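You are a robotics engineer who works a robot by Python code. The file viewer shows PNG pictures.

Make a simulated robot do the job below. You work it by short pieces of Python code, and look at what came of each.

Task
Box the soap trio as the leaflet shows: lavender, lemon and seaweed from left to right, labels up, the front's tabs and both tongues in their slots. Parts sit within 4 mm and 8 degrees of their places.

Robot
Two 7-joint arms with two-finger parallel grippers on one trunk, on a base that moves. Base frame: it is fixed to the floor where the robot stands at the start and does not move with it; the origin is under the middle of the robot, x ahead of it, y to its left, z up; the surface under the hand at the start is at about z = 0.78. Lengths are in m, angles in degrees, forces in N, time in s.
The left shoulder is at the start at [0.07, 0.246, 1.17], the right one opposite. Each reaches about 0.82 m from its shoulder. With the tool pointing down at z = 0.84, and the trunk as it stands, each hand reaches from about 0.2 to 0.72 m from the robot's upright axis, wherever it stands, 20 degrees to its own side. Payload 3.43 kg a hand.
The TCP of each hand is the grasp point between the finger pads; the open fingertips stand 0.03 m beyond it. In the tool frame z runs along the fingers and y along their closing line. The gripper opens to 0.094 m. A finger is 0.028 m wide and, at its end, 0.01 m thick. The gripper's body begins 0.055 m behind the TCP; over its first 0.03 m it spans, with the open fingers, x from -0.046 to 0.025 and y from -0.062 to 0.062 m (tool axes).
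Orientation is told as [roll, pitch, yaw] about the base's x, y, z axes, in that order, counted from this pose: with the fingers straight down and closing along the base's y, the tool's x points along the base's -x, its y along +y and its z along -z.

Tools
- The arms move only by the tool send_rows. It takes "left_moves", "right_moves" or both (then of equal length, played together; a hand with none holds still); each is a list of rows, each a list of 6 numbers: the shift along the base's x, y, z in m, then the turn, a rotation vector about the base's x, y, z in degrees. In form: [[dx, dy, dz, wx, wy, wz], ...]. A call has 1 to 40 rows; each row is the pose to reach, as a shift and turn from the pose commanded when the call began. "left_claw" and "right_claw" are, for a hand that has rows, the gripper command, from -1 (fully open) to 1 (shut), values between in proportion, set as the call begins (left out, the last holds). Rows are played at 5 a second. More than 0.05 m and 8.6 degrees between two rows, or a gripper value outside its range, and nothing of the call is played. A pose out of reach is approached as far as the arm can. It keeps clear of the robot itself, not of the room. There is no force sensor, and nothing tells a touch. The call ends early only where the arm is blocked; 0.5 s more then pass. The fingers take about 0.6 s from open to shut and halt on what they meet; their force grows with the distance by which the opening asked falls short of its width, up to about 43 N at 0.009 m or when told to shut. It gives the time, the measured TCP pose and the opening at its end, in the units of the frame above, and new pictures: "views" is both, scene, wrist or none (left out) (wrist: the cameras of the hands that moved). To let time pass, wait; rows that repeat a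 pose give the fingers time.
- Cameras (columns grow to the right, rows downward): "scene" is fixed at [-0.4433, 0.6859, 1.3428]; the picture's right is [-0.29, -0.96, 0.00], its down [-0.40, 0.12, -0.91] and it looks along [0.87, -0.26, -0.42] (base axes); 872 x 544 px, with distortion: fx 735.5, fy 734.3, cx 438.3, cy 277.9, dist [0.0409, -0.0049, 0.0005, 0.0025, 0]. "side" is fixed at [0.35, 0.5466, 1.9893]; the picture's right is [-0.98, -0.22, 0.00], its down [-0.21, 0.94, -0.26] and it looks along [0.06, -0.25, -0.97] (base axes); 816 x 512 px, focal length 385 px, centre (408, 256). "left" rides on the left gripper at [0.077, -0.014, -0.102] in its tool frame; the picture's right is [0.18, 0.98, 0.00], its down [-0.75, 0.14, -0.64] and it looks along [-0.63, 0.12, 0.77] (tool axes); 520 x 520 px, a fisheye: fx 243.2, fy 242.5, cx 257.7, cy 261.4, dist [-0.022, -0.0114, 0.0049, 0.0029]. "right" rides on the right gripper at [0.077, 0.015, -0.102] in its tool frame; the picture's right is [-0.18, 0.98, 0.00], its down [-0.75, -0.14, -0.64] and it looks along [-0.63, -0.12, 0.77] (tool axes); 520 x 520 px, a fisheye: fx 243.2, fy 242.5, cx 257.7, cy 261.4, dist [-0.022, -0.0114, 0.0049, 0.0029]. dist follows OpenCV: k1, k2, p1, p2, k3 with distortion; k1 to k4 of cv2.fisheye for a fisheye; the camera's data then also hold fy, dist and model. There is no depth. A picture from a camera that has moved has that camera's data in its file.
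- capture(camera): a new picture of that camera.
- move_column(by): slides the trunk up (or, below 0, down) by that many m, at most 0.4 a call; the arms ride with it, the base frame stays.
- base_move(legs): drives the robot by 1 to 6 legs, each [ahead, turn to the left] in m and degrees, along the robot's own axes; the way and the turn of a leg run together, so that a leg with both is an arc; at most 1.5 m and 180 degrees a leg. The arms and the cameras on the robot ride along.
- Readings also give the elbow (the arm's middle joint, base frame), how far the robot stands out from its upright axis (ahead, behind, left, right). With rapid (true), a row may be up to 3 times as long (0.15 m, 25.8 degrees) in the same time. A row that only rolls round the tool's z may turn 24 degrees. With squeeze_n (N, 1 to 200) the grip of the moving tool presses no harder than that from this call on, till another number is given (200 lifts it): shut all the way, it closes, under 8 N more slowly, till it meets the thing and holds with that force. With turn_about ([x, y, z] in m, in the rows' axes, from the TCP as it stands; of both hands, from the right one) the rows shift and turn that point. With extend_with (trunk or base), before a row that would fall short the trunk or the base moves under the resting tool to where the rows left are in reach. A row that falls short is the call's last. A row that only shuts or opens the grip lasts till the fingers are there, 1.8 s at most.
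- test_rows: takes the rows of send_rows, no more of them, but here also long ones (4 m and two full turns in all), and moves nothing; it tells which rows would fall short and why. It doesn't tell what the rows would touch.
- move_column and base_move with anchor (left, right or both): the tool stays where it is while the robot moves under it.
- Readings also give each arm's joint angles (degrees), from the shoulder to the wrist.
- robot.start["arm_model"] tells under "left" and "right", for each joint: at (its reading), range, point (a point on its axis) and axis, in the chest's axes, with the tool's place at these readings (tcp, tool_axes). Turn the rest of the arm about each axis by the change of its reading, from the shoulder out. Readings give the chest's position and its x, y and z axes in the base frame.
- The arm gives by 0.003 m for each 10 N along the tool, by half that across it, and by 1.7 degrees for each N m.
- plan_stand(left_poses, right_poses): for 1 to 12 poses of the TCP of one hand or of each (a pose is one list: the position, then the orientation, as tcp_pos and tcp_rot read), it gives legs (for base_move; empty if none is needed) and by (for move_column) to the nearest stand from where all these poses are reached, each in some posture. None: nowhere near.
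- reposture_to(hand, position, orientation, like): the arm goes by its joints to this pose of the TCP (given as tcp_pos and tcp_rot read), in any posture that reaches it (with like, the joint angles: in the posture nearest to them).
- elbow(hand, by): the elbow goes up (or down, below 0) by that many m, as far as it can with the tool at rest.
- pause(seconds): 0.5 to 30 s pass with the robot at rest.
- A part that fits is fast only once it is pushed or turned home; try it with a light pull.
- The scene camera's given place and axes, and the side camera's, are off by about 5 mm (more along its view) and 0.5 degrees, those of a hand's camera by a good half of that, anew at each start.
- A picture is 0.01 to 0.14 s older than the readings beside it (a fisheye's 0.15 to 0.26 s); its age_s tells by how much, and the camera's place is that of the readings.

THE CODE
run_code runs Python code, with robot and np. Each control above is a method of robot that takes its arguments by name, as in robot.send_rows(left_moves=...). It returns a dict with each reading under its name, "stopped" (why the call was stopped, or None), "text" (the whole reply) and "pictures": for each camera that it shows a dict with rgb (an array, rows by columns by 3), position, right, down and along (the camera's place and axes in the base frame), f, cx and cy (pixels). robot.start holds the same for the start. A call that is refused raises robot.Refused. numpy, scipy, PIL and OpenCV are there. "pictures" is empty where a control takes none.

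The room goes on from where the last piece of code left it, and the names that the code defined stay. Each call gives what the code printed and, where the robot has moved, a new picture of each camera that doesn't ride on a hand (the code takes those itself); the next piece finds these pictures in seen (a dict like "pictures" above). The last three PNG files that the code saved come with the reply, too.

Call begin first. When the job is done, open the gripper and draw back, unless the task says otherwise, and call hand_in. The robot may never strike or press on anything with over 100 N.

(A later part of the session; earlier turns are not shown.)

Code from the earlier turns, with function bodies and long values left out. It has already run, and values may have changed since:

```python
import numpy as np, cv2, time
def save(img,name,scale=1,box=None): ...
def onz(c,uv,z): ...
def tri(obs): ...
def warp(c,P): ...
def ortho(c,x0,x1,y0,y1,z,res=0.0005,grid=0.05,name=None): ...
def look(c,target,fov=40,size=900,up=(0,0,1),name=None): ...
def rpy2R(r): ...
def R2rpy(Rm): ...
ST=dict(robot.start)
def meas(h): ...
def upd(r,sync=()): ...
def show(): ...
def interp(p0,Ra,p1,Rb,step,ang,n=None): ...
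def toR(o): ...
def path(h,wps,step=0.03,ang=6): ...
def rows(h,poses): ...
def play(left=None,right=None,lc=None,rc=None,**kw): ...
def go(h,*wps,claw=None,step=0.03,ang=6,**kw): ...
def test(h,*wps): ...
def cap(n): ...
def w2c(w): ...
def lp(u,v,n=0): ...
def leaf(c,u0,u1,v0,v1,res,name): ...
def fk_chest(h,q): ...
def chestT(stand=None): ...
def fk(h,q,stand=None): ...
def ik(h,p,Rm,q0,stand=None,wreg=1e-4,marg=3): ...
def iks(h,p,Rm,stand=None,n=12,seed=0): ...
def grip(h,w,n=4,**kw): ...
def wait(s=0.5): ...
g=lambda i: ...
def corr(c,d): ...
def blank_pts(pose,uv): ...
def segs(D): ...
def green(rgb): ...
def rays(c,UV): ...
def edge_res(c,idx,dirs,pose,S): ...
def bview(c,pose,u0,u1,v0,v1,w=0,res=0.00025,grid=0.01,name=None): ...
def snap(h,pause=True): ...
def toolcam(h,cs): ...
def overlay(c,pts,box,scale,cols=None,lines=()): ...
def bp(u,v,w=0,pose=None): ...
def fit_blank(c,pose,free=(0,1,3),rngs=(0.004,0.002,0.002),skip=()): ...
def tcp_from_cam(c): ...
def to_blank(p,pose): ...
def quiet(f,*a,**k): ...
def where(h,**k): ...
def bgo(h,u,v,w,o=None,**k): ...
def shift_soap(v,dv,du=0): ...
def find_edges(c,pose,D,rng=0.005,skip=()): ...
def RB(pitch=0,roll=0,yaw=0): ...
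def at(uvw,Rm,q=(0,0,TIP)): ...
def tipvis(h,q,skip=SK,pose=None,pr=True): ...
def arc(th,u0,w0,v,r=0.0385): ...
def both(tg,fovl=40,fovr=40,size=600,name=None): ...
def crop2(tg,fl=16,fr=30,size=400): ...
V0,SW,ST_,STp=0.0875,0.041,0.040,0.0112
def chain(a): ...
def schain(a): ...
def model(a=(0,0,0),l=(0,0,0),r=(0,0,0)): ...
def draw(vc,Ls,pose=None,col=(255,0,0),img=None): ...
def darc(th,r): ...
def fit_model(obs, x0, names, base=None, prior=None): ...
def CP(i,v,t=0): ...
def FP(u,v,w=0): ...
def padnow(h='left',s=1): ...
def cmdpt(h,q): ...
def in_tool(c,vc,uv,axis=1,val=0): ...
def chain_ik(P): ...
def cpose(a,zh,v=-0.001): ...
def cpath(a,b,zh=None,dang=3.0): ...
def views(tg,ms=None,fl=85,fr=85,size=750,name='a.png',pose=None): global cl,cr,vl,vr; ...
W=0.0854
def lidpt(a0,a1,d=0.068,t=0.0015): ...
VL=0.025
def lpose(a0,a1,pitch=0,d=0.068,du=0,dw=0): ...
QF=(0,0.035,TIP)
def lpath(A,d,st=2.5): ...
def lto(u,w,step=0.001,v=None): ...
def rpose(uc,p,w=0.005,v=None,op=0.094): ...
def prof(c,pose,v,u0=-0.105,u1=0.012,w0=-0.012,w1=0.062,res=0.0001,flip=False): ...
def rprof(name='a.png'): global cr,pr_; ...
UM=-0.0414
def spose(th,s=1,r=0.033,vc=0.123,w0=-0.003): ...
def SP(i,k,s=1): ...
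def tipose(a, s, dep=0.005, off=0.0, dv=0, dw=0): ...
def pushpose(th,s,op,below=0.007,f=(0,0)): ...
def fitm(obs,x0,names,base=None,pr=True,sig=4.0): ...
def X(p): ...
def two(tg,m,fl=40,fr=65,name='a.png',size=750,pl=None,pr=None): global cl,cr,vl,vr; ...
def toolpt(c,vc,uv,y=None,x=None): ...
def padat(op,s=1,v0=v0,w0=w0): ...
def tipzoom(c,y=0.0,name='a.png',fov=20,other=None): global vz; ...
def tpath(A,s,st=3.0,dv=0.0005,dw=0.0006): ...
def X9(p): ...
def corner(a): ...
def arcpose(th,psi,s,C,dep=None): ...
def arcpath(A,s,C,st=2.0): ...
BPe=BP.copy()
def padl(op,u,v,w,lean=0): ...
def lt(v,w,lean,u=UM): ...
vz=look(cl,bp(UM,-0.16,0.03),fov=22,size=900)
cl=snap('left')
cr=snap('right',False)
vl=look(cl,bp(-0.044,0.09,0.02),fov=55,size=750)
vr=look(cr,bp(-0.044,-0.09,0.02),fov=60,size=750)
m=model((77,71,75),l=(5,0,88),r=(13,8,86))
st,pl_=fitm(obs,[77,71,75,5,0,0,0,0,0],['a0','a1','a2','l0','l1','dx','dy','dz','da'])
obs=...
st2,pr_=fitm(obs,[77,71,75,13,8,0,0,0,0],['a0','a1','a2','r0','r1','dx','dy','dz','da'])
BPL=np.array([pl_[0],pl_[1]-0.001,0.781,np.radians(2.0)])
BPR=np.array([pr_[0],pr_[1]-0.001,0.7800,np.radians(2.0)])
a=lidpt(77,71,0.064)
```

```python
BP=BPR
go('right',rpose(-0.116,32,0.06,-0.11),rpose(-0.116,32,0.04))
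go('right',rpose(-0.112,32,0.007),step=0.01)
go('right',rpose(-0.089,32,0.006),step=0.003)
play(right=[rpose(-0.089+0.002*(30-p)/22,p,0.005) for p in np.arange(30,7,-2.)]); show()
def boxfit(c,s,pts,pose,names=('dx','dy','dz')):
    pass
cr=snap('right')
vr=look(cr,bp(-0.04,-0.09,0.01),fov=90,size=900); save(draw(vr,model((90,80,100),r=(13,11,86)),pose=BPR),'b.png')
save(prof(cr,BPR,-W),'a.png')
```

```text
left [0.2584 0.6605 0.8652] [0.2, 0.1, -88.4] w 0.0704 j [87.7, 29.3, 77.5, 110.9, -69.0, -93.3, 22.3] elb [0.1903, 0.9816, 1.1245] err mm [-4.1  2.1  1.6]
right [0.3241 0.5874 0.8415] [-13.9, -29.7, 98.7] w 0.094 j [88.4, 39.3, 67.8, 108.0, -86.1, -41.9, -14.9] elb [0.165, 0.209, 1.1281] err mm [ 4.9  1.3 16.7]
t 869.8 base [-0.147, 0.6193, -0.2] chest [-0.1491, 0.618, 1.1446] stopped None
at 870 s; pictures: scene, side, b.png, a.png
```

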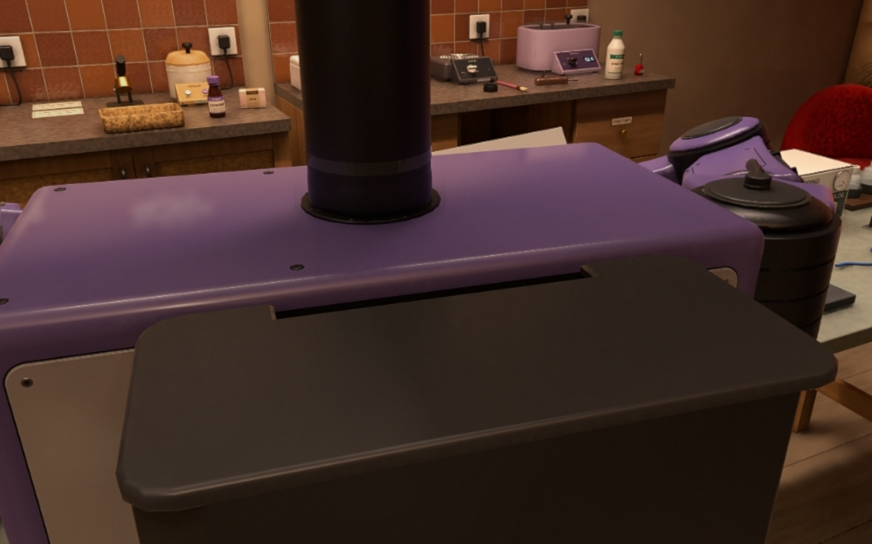

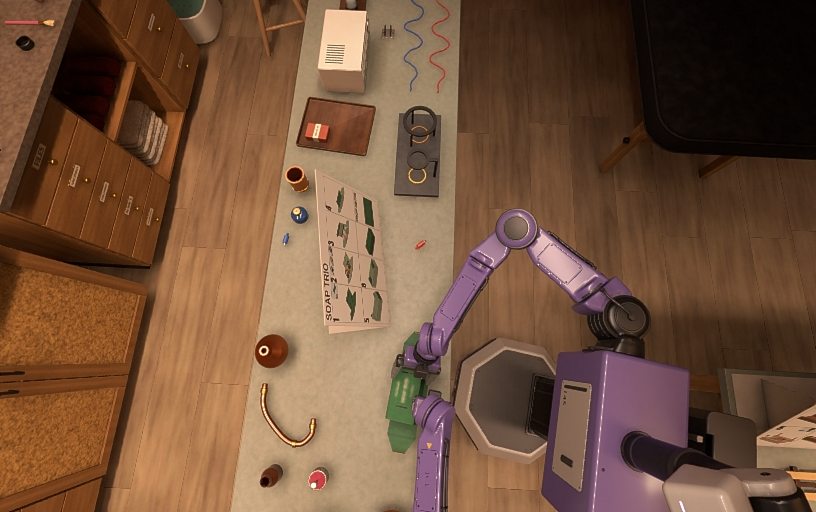

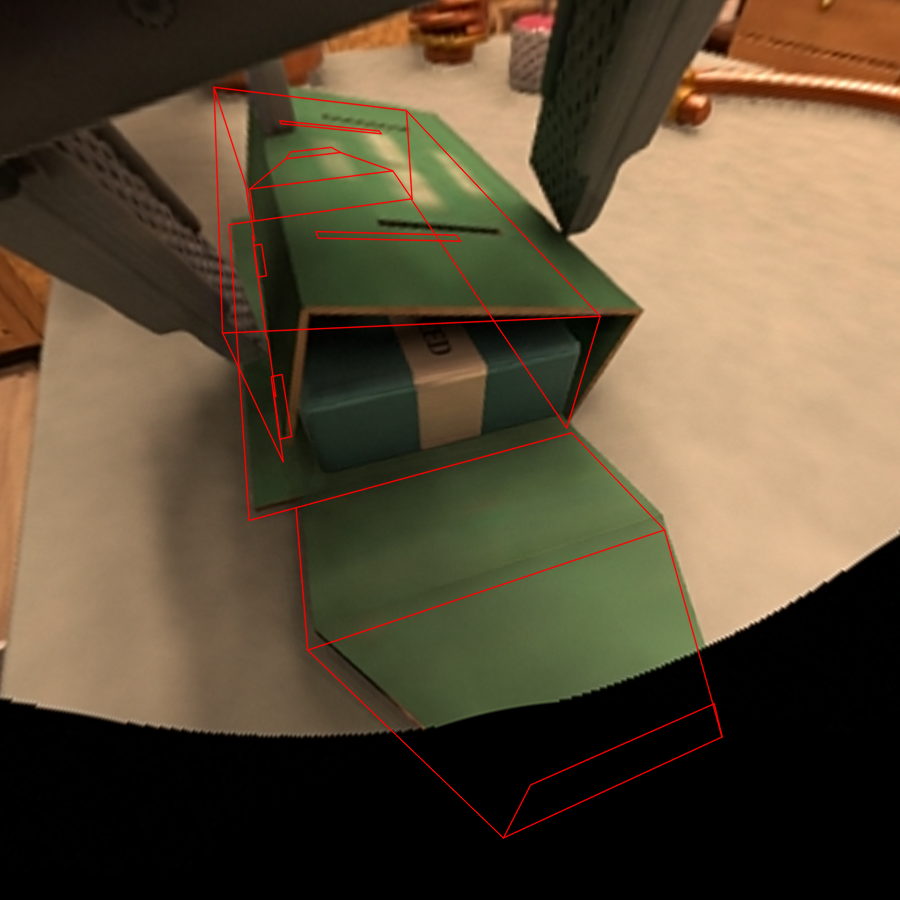

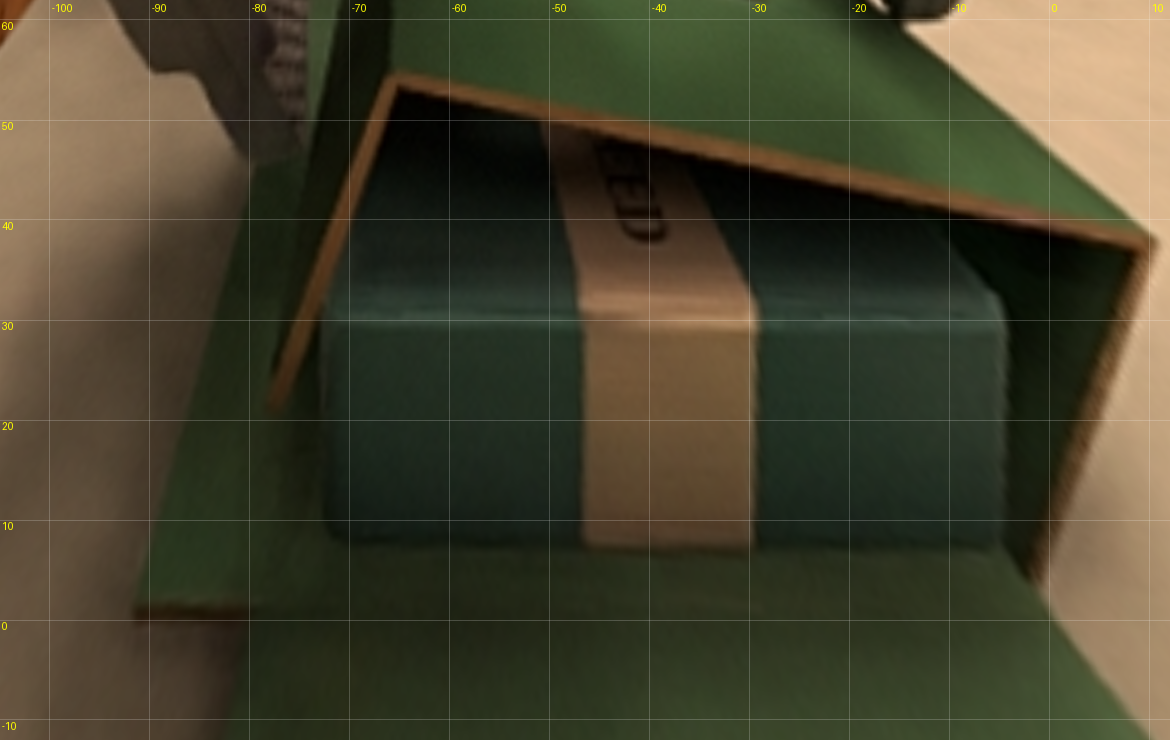

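```python
go('right',rpose(-0.089,22,0.014),rpose(-0.098,32,0.010),step=0.008,ang=5); show()
cr=snap('right')
vr=look(cr,bp(-0.04,-0.09,0.01),fov=90,size=900); save(draw(vr,model((90,80,100),r=(13,11,86)),pose=BPR),'b.png')
save(prof(cr,BPR,-W),'a.png')
```

```text
left [0.2605 0.6606 0.8652] [-0.1, 0.0, -88.5] w 0.0703 j [87.9, 29.4, 77.6, 110.9, -68.5, -93.5, 22.2] elb [0.1903, 0.9816, 1.1245] err mm [-2.   2.2  1.6]
right [0.2935 0.5864 0.843 ] [-36.0, -25.0, 108.7] w 0.0937 j [80.9, 46.3, 69.6, 123.9, -134.9, -46.0, 15.0] elb [0.138, 0.18, 1.098] err mm [ 1.3  1.3 -0.4]
t 872.0 base [-0.1471, 0.6193, -0.2] chest [-0.1473, 0.6184, 1.1425] stopped None
at 872 s; pictures: scene, side, b.png, a.png
```

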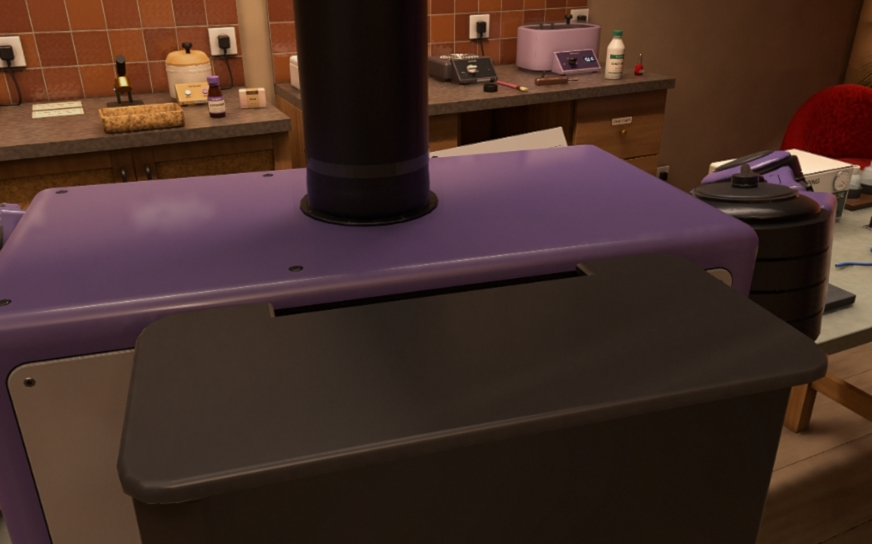

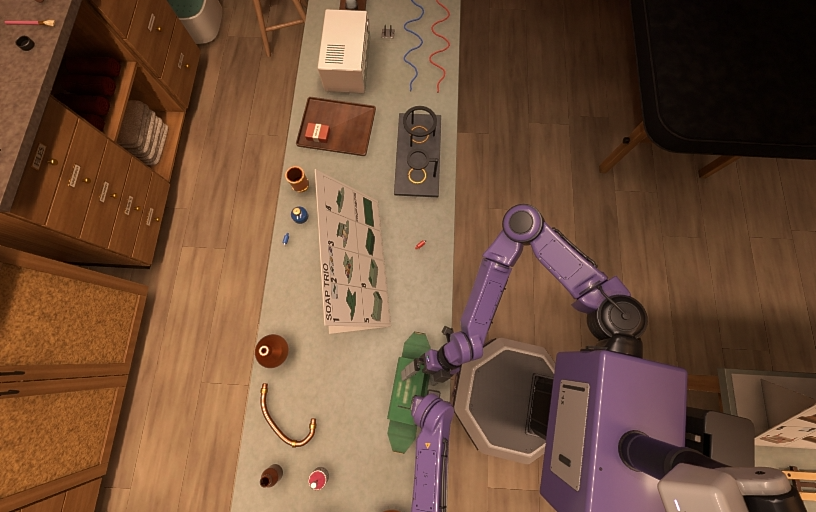

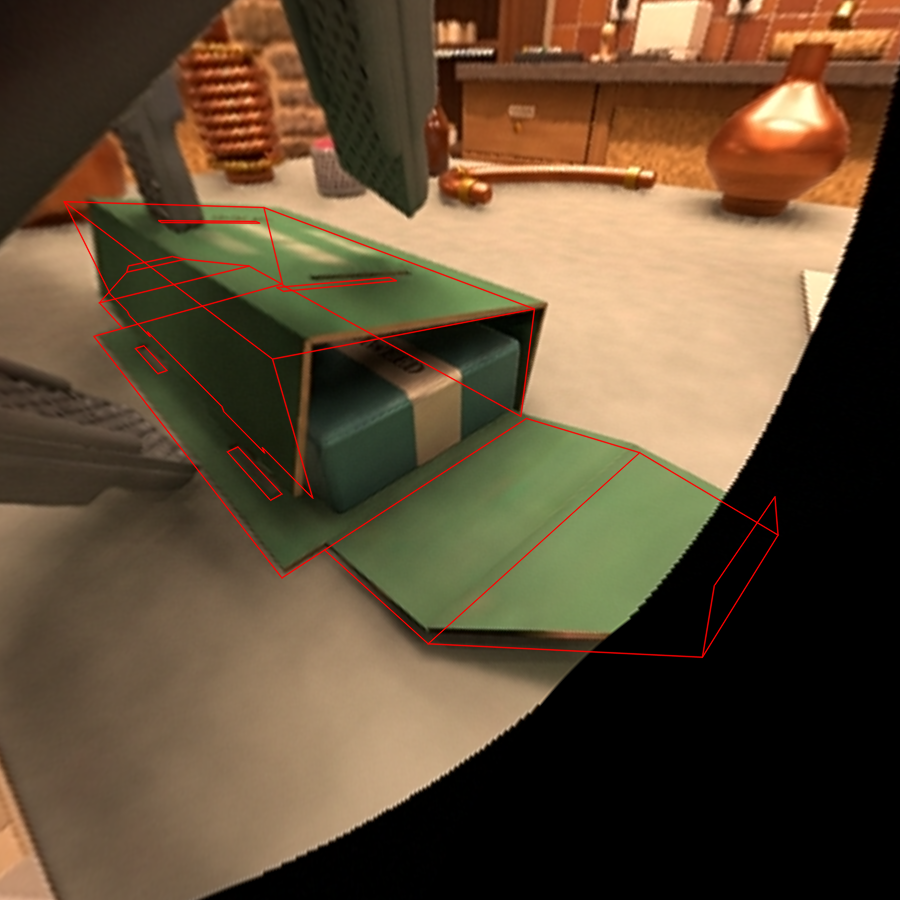

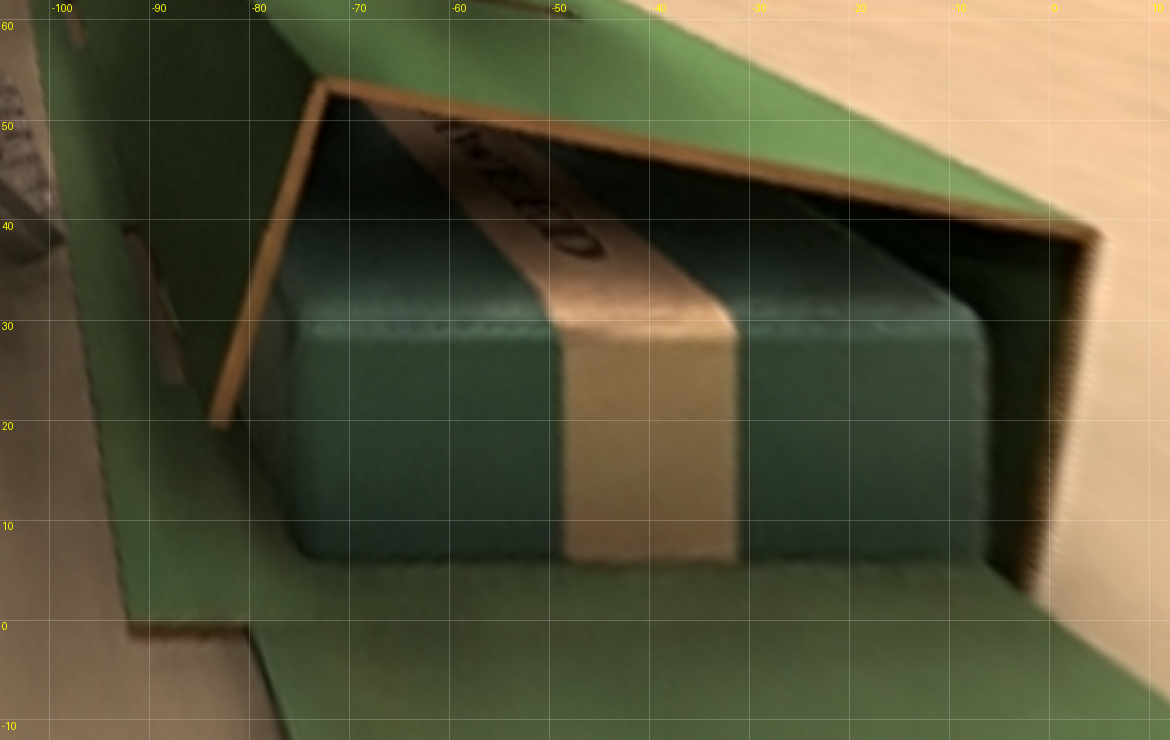

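```python
BP=BPL; c0_=cmdpt('left',QF); print(c0_*1000)
lto(c0_[0]-0.005,0.046); lto(c0_[0]-0.007,0.043); show()
BP=BPR
cr=snap('right'); save(prof(cr,BPR,-W),'a.png')
cl=snap('left',False); vl=look(cl,bp(-0.07,0.04,0.01),fov=50,size=800); save(vl['rgb'],'b.png')
```

```text
[-64.26722393  25.          51.590695  ]
left [0.2549 0.6597 0.856 ] [-0.2, 0.0, -88.4] w 0.0703 j [87.3, 29.3, 76.7, 111.7, -70.1, -92.4, 22.9] elb [0.1889, 0.982, 1.1248] err mm [-0.6  1.6  1. ]
right [0.2935 0.5864 0.8425] [-35.9, -25.1, 108.8] w 0.0937 j [80.8, 46.3, 69.6, 123.9, -135.0, -45.9, 15.0] elb [0.138, 0.18, 1.098] err mm [ 1.3  1.3 -0.9]
t 875.5 base [-0.147, 0.6193, -0.2] chest [-0.1472, 0.6185, 1.1425] stopped None
at 876 s; pictures: scene, side, a.png, b.png
```

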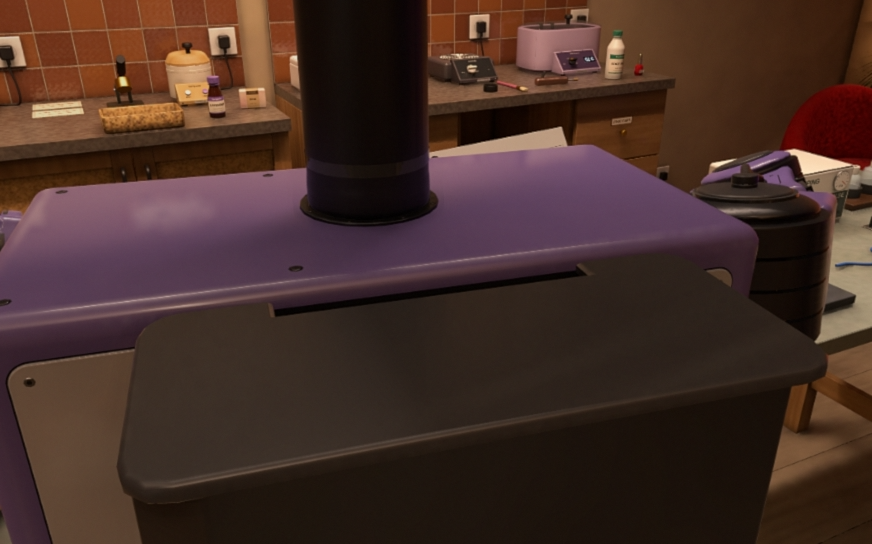

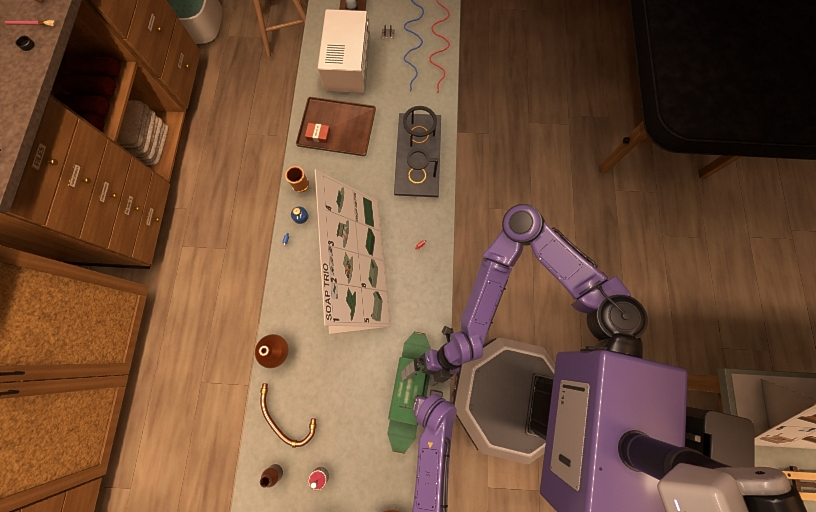

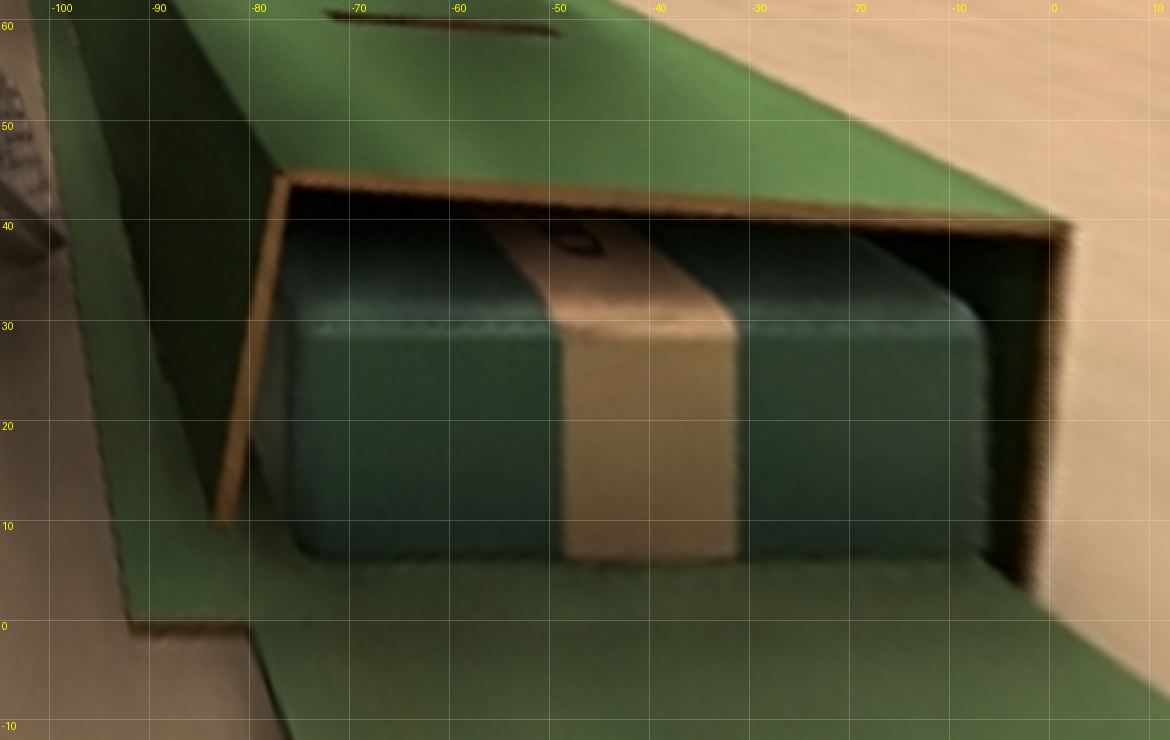

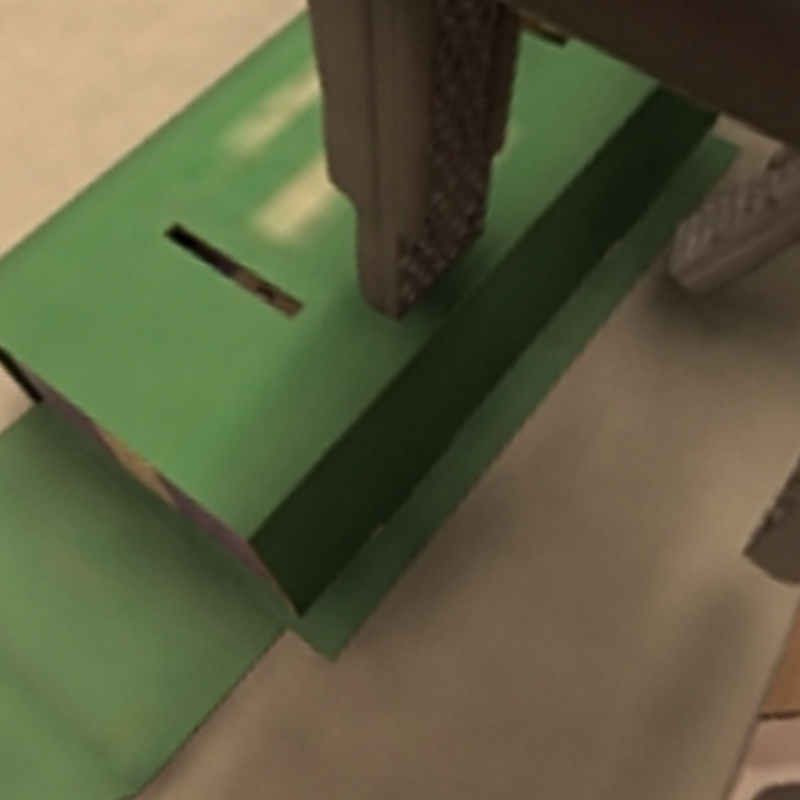

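```python
BP=BPL; c0_=cmdpt('left',QF)
lto(c0_[0]-0.004,0.041); lto(c0_[0]-0.005,0.038); show()
BP=BPR
cr=snap('right'); save(prof(cr,BPR,-W),'a.png')
vr=look(cr,bp(-0.082,-0.04,0.005),fov=40,size=900); save(vr['rgb'],'b.png')
```

```text
left [0.2494 0.6589 0.8513] [-0.1, -0.1, -88.3] w 0.0703 j [87.1, 29.2, 76.1, 112.4, -71.1, -91.8, 23.6] elb [0.1869, 0.9791, 1.1225] err mm [-1.1  0.9  1.3]
right [0.2925 0.5865 0.8425] [-35.9, -25.1, 108.8] w 0.0937 j [80.8, 46.3, 69.6, 123.9, -135.0, -45.9, 15.0] elb [0.138, 0.18, 1.098] err mm [ 0.3  1.4 -0.9]
t 878.2 base [-0.147, 0.6193, -0.2] chest [-0.1474, 0.6185, 1.1425] stopped None
at 879 s; pictures: scene, side, a.png, b.png
```

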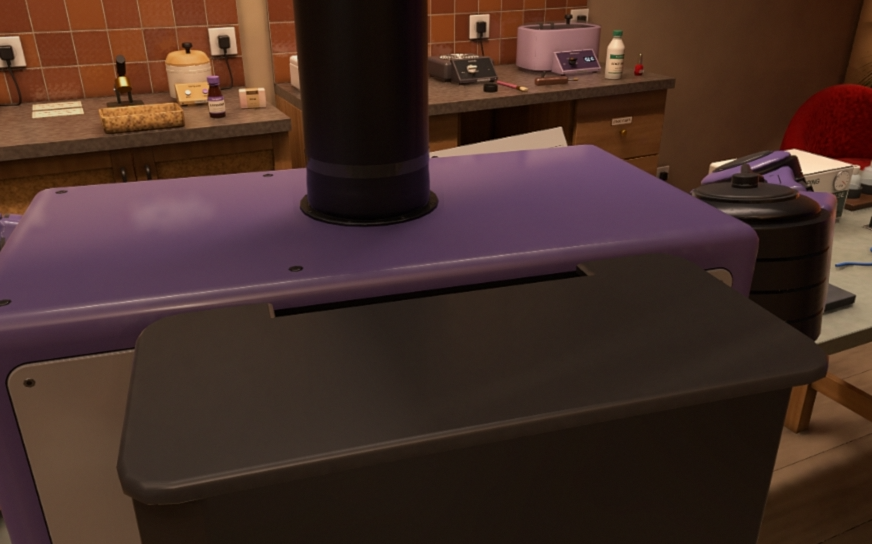

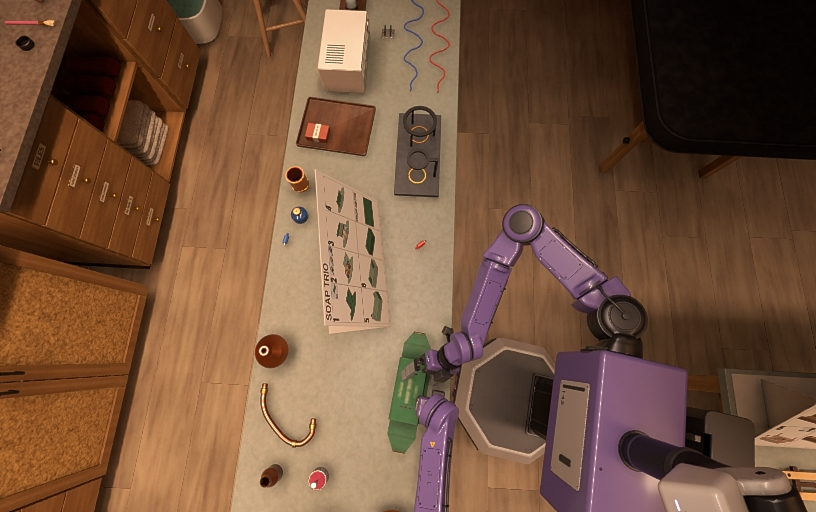

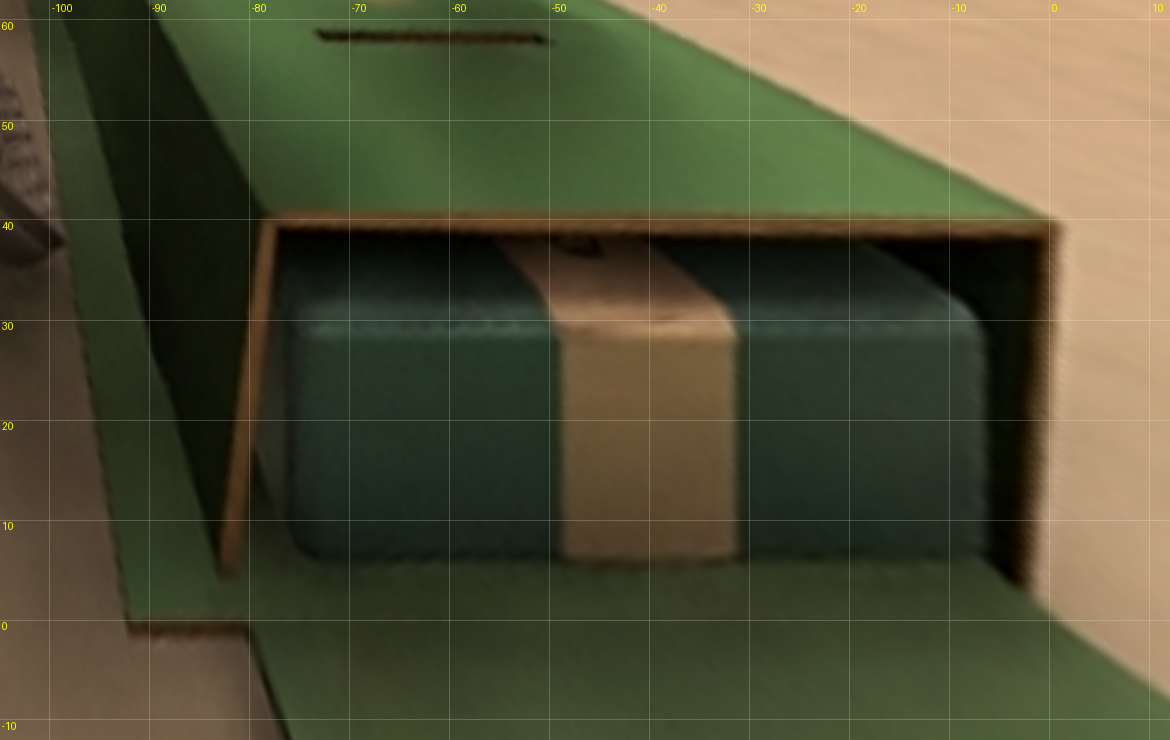

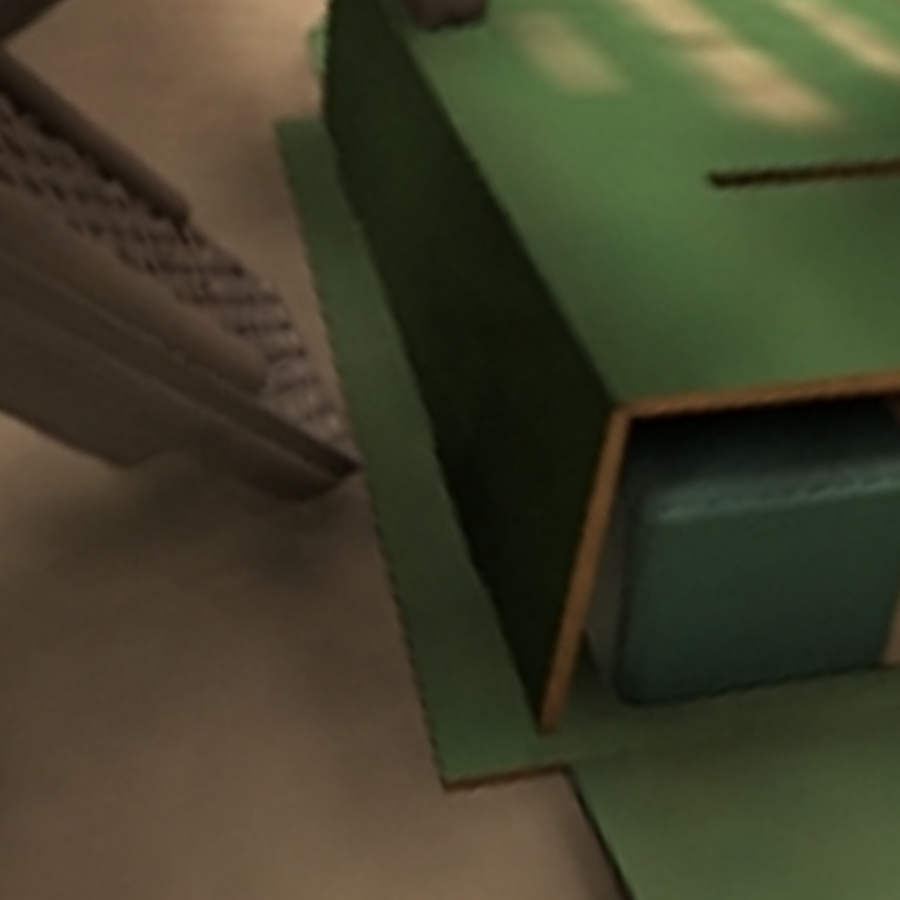

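```python
BP=BPL; c0_=cmdpt('left',QF)
lto(c0_[0],0.0355); lto(c0_[0]-0.0025,0.0355,step=0.0007); show()
BP=BPR
cr=snap('right'); save(prof(cr,BPR,-W),'a.png')
vr=look(cr,bp(-0.082,-0.04,0.005),fov=40,size=900); save(vr['rgb'],'b.png')
```

```text
left [0.2481 0.6587 0.8515] [0.7, 0.0, -88.3] w 0.0707 j [87.2, 29.3, 75.8, 113.0, -72.0, -91.5, 24.2] elb [0.1869, 0.9791, 1.1225] err mm [0.1 0.8 4. ]
right [0.2924 0.5864 0.8424] [-35.9, -25.1, 108.8] w 0.0937 j [80.8, 46.3, 69.6, 123.9, -135.0, -45.9, 15.0] elb [0.138, 0.18, 1.098] err mm [ 0.2  1.3 -1. ]
t 880.5 base [-0.147, 0.6193, -0.2] chest [-0.1475, 0.6184, 1.1425] stopped None
at 881 s; pictures: scene, side, a.png, b.png
```

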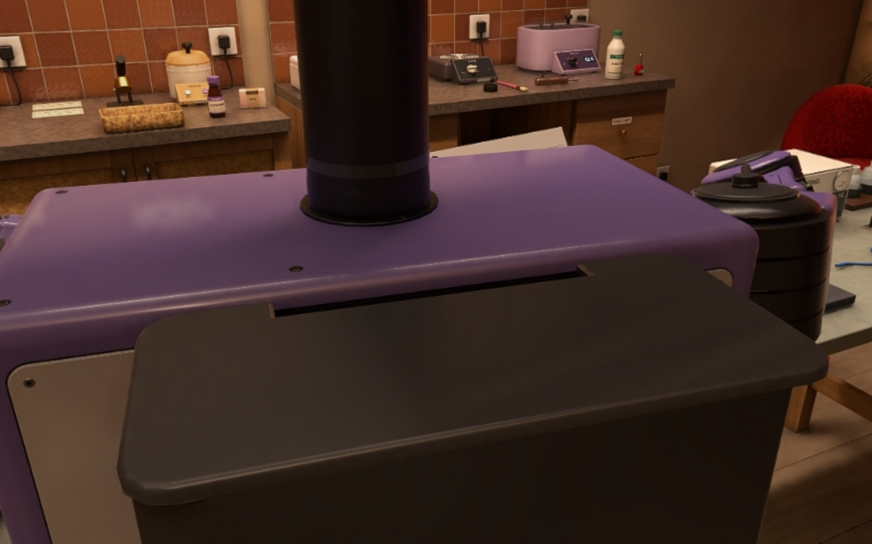

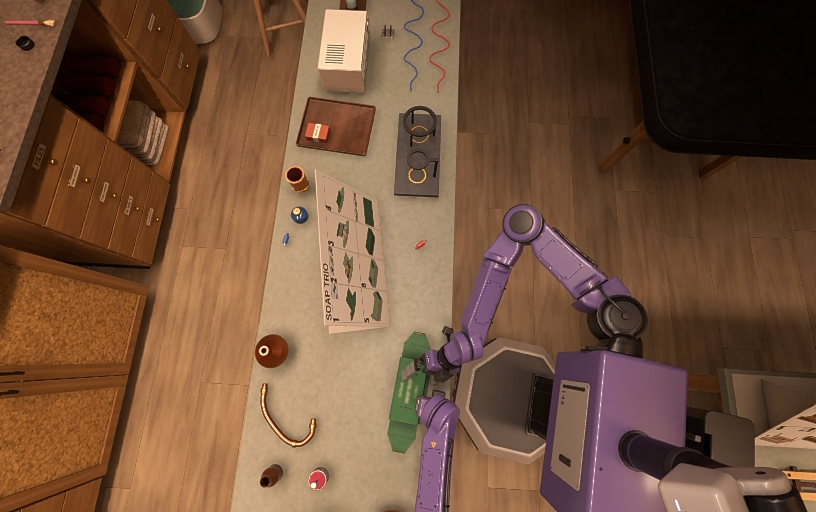

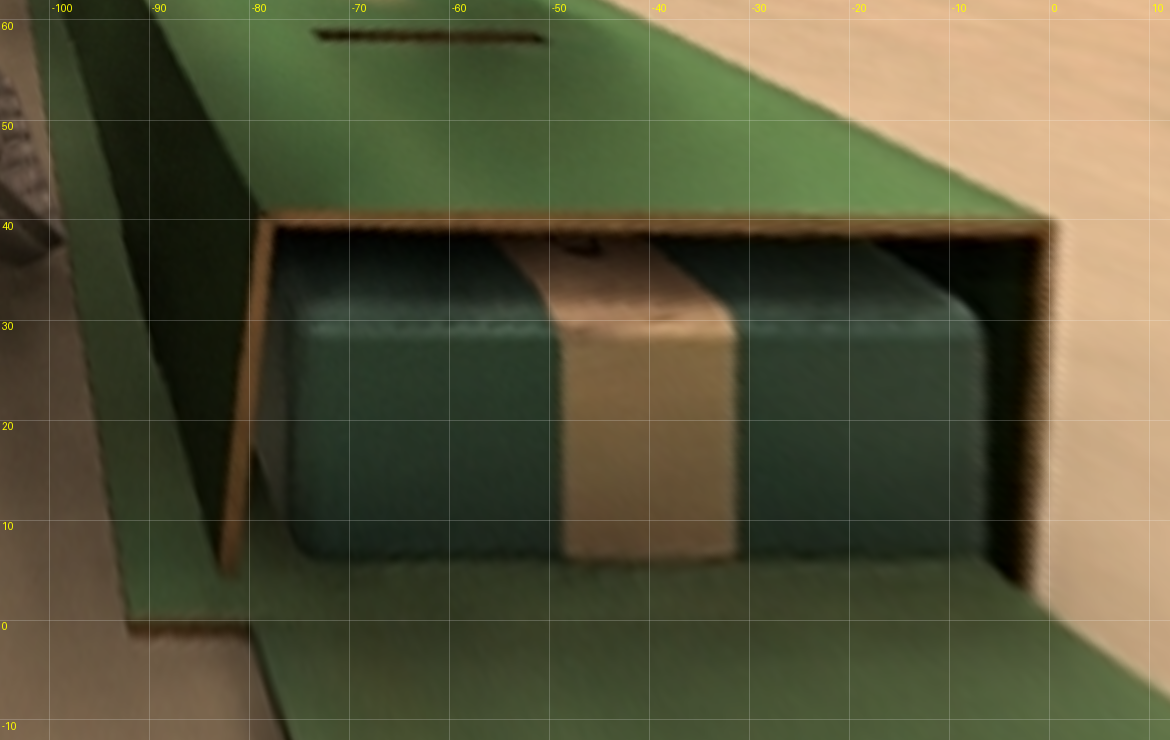

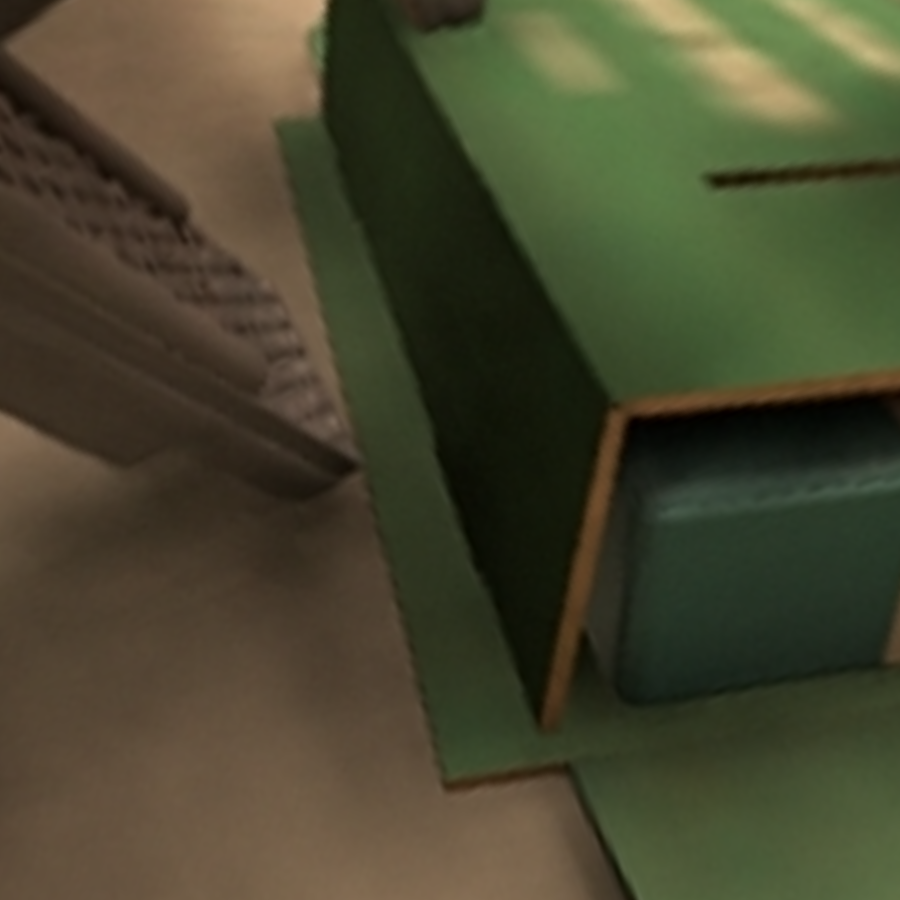

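```python
BP=BPL; c0_=cmdpt('left',QF)
lto(c0_[0]-0.0025,0.036,step=0.0007)
BP=BPR
go('right',rpose(-0.096,32,0.005),rpose(-0.092,32,0.005),step=0.002); show()
cr=snap('right'); save(prof(cr,BPR,-W),'a.png')
vr=look(cr,bp(-0.082,-0.04,0.005),fov=40,size=900); save(vr['rgb'],'b.png')
```

```text
left [0.2451 0.6589 0.8522] [0.5, 0.0, -88.3] w 0.0706 j [87.5, 29.3, 75.6, 113.6, -71.8, -91.4, 24.8] elb [0.1906, 0.9799, 1.12] err mm [-0.4  1.1  4.2]
right [0.2985 0.5854 0.8377] [-35.9, -25.2, 108.7] w 0.0937 j [80.7, 45.6, 69.3, 122.2, -135.0, -44.7, 14.3] elb [0.1378, 0.1823, 1.0949] err mm [ 0.3  0.1 -0.7]
t 883.6 base [-0.1471, 0.6193, -0.2] chest [-0.1478, 0.6185, 1.1425] stopped None
at 885 s; pictures: scene, side, a.png, b.png
```

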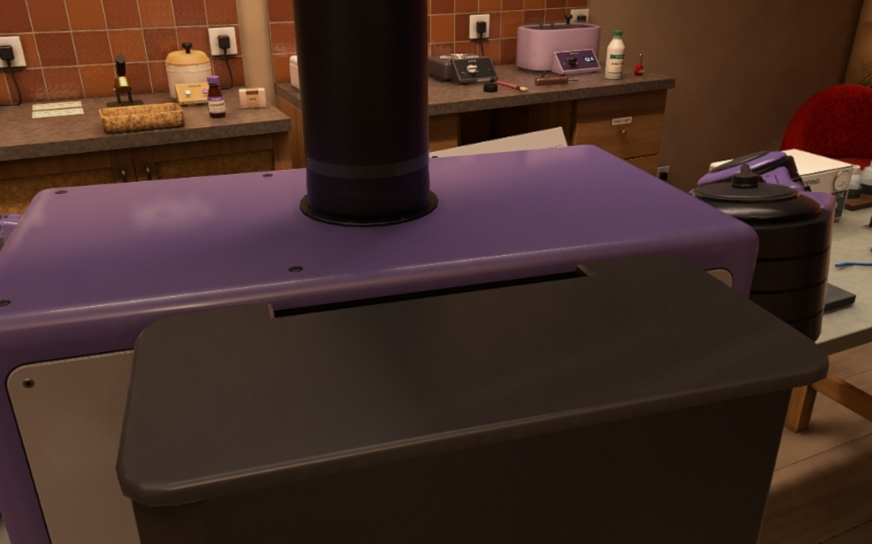

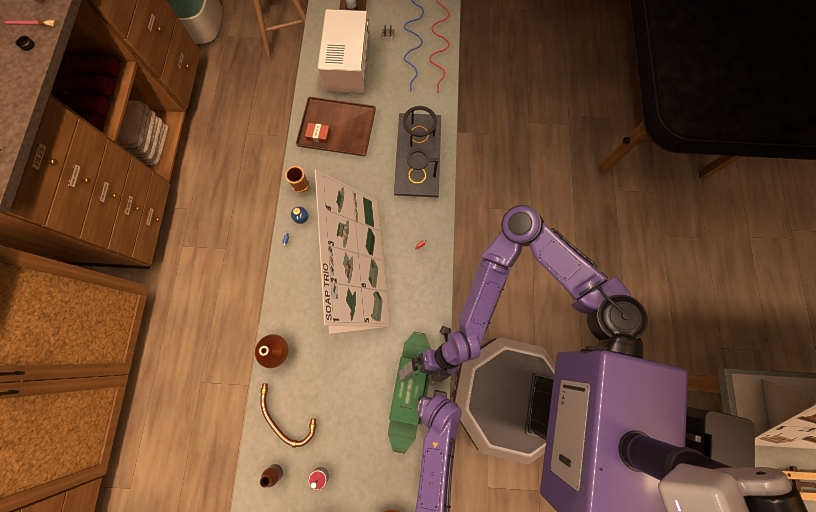

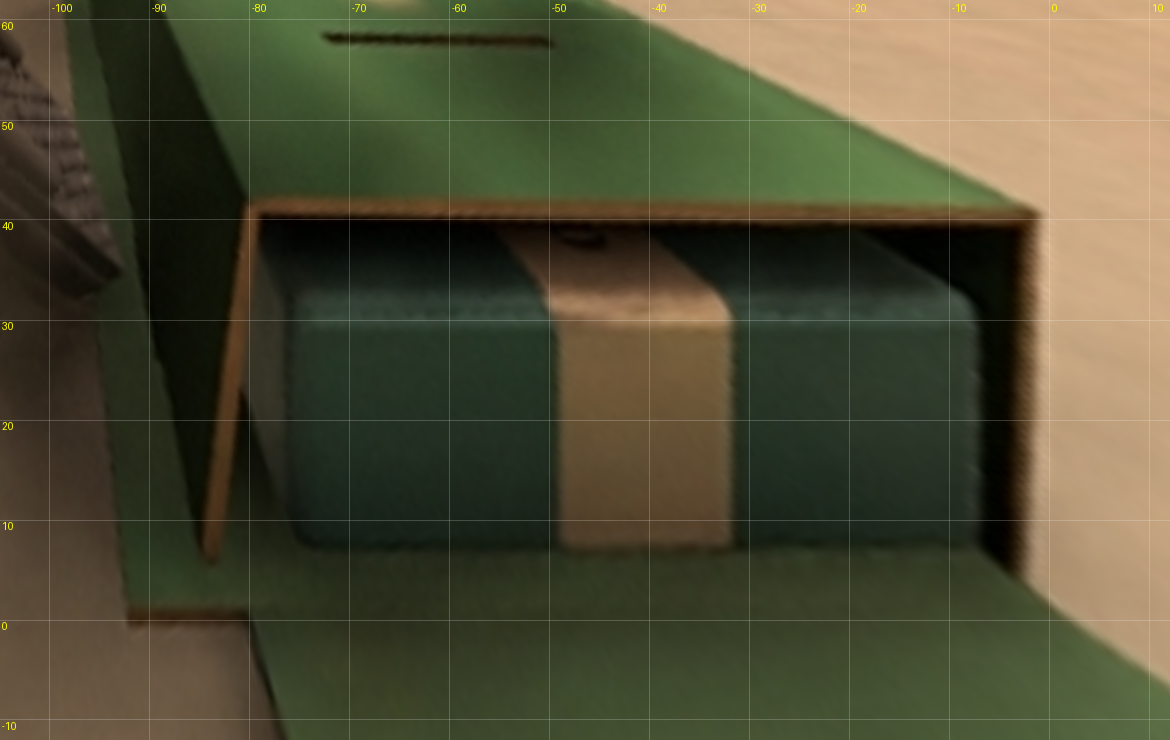

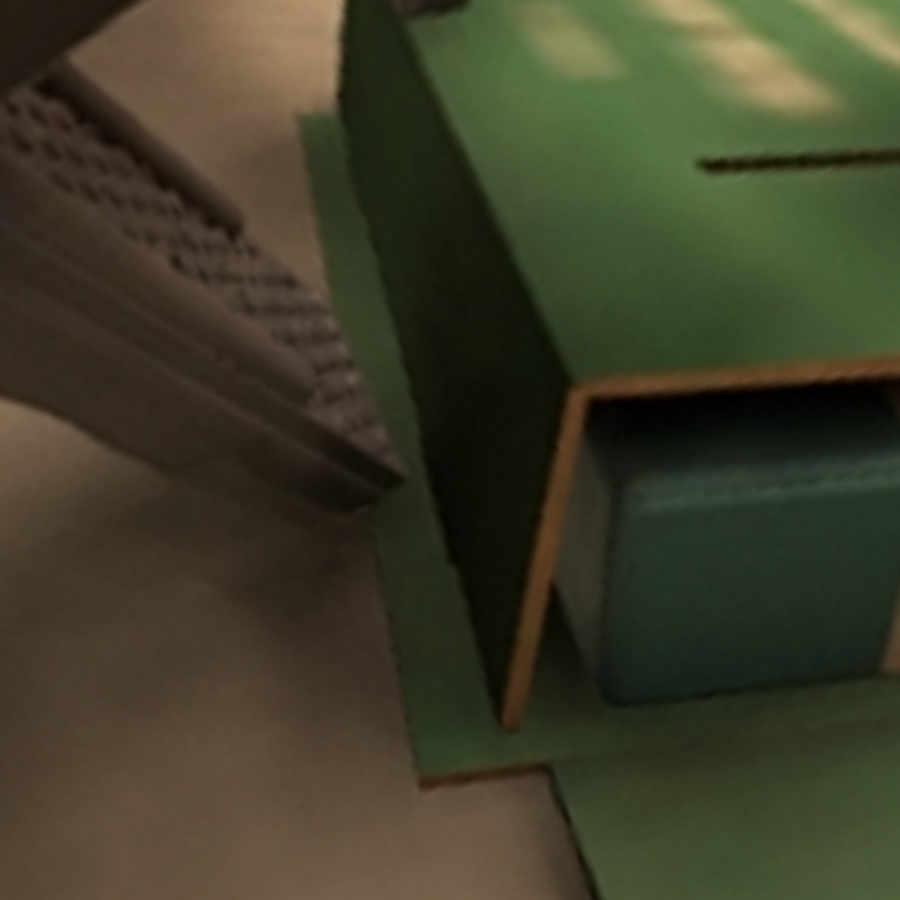

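```python
ims=[]
for uc in (-0.089,-0.0875):
    go('right',rpose(uc,32,0.005),step=0.0007)
    cr=snap('right'); ims.append(prof(cr,BPR,-W,-0.1,0.006,-0.004,0.048)); print(uc, ST['left_tcp_pos'], ST['right_tcp_pos'])
save(np.vstack(ims),'a.png')
vr=look(cr,bp(-0.082,-0.04,0.005),fov=40,size=900); save(vr['rgb'],'b.png')
```

```text
-0.089 [0.2446, 0.6597, 0.8506] [0.3013, 0.5868, 0.8389]
-0.0875 [0.2443, 0.6597, 0.8506] [0.3016, 0.5863, 0.8379]
at 891 s; pictures: scene, side, a.png, b.png
```

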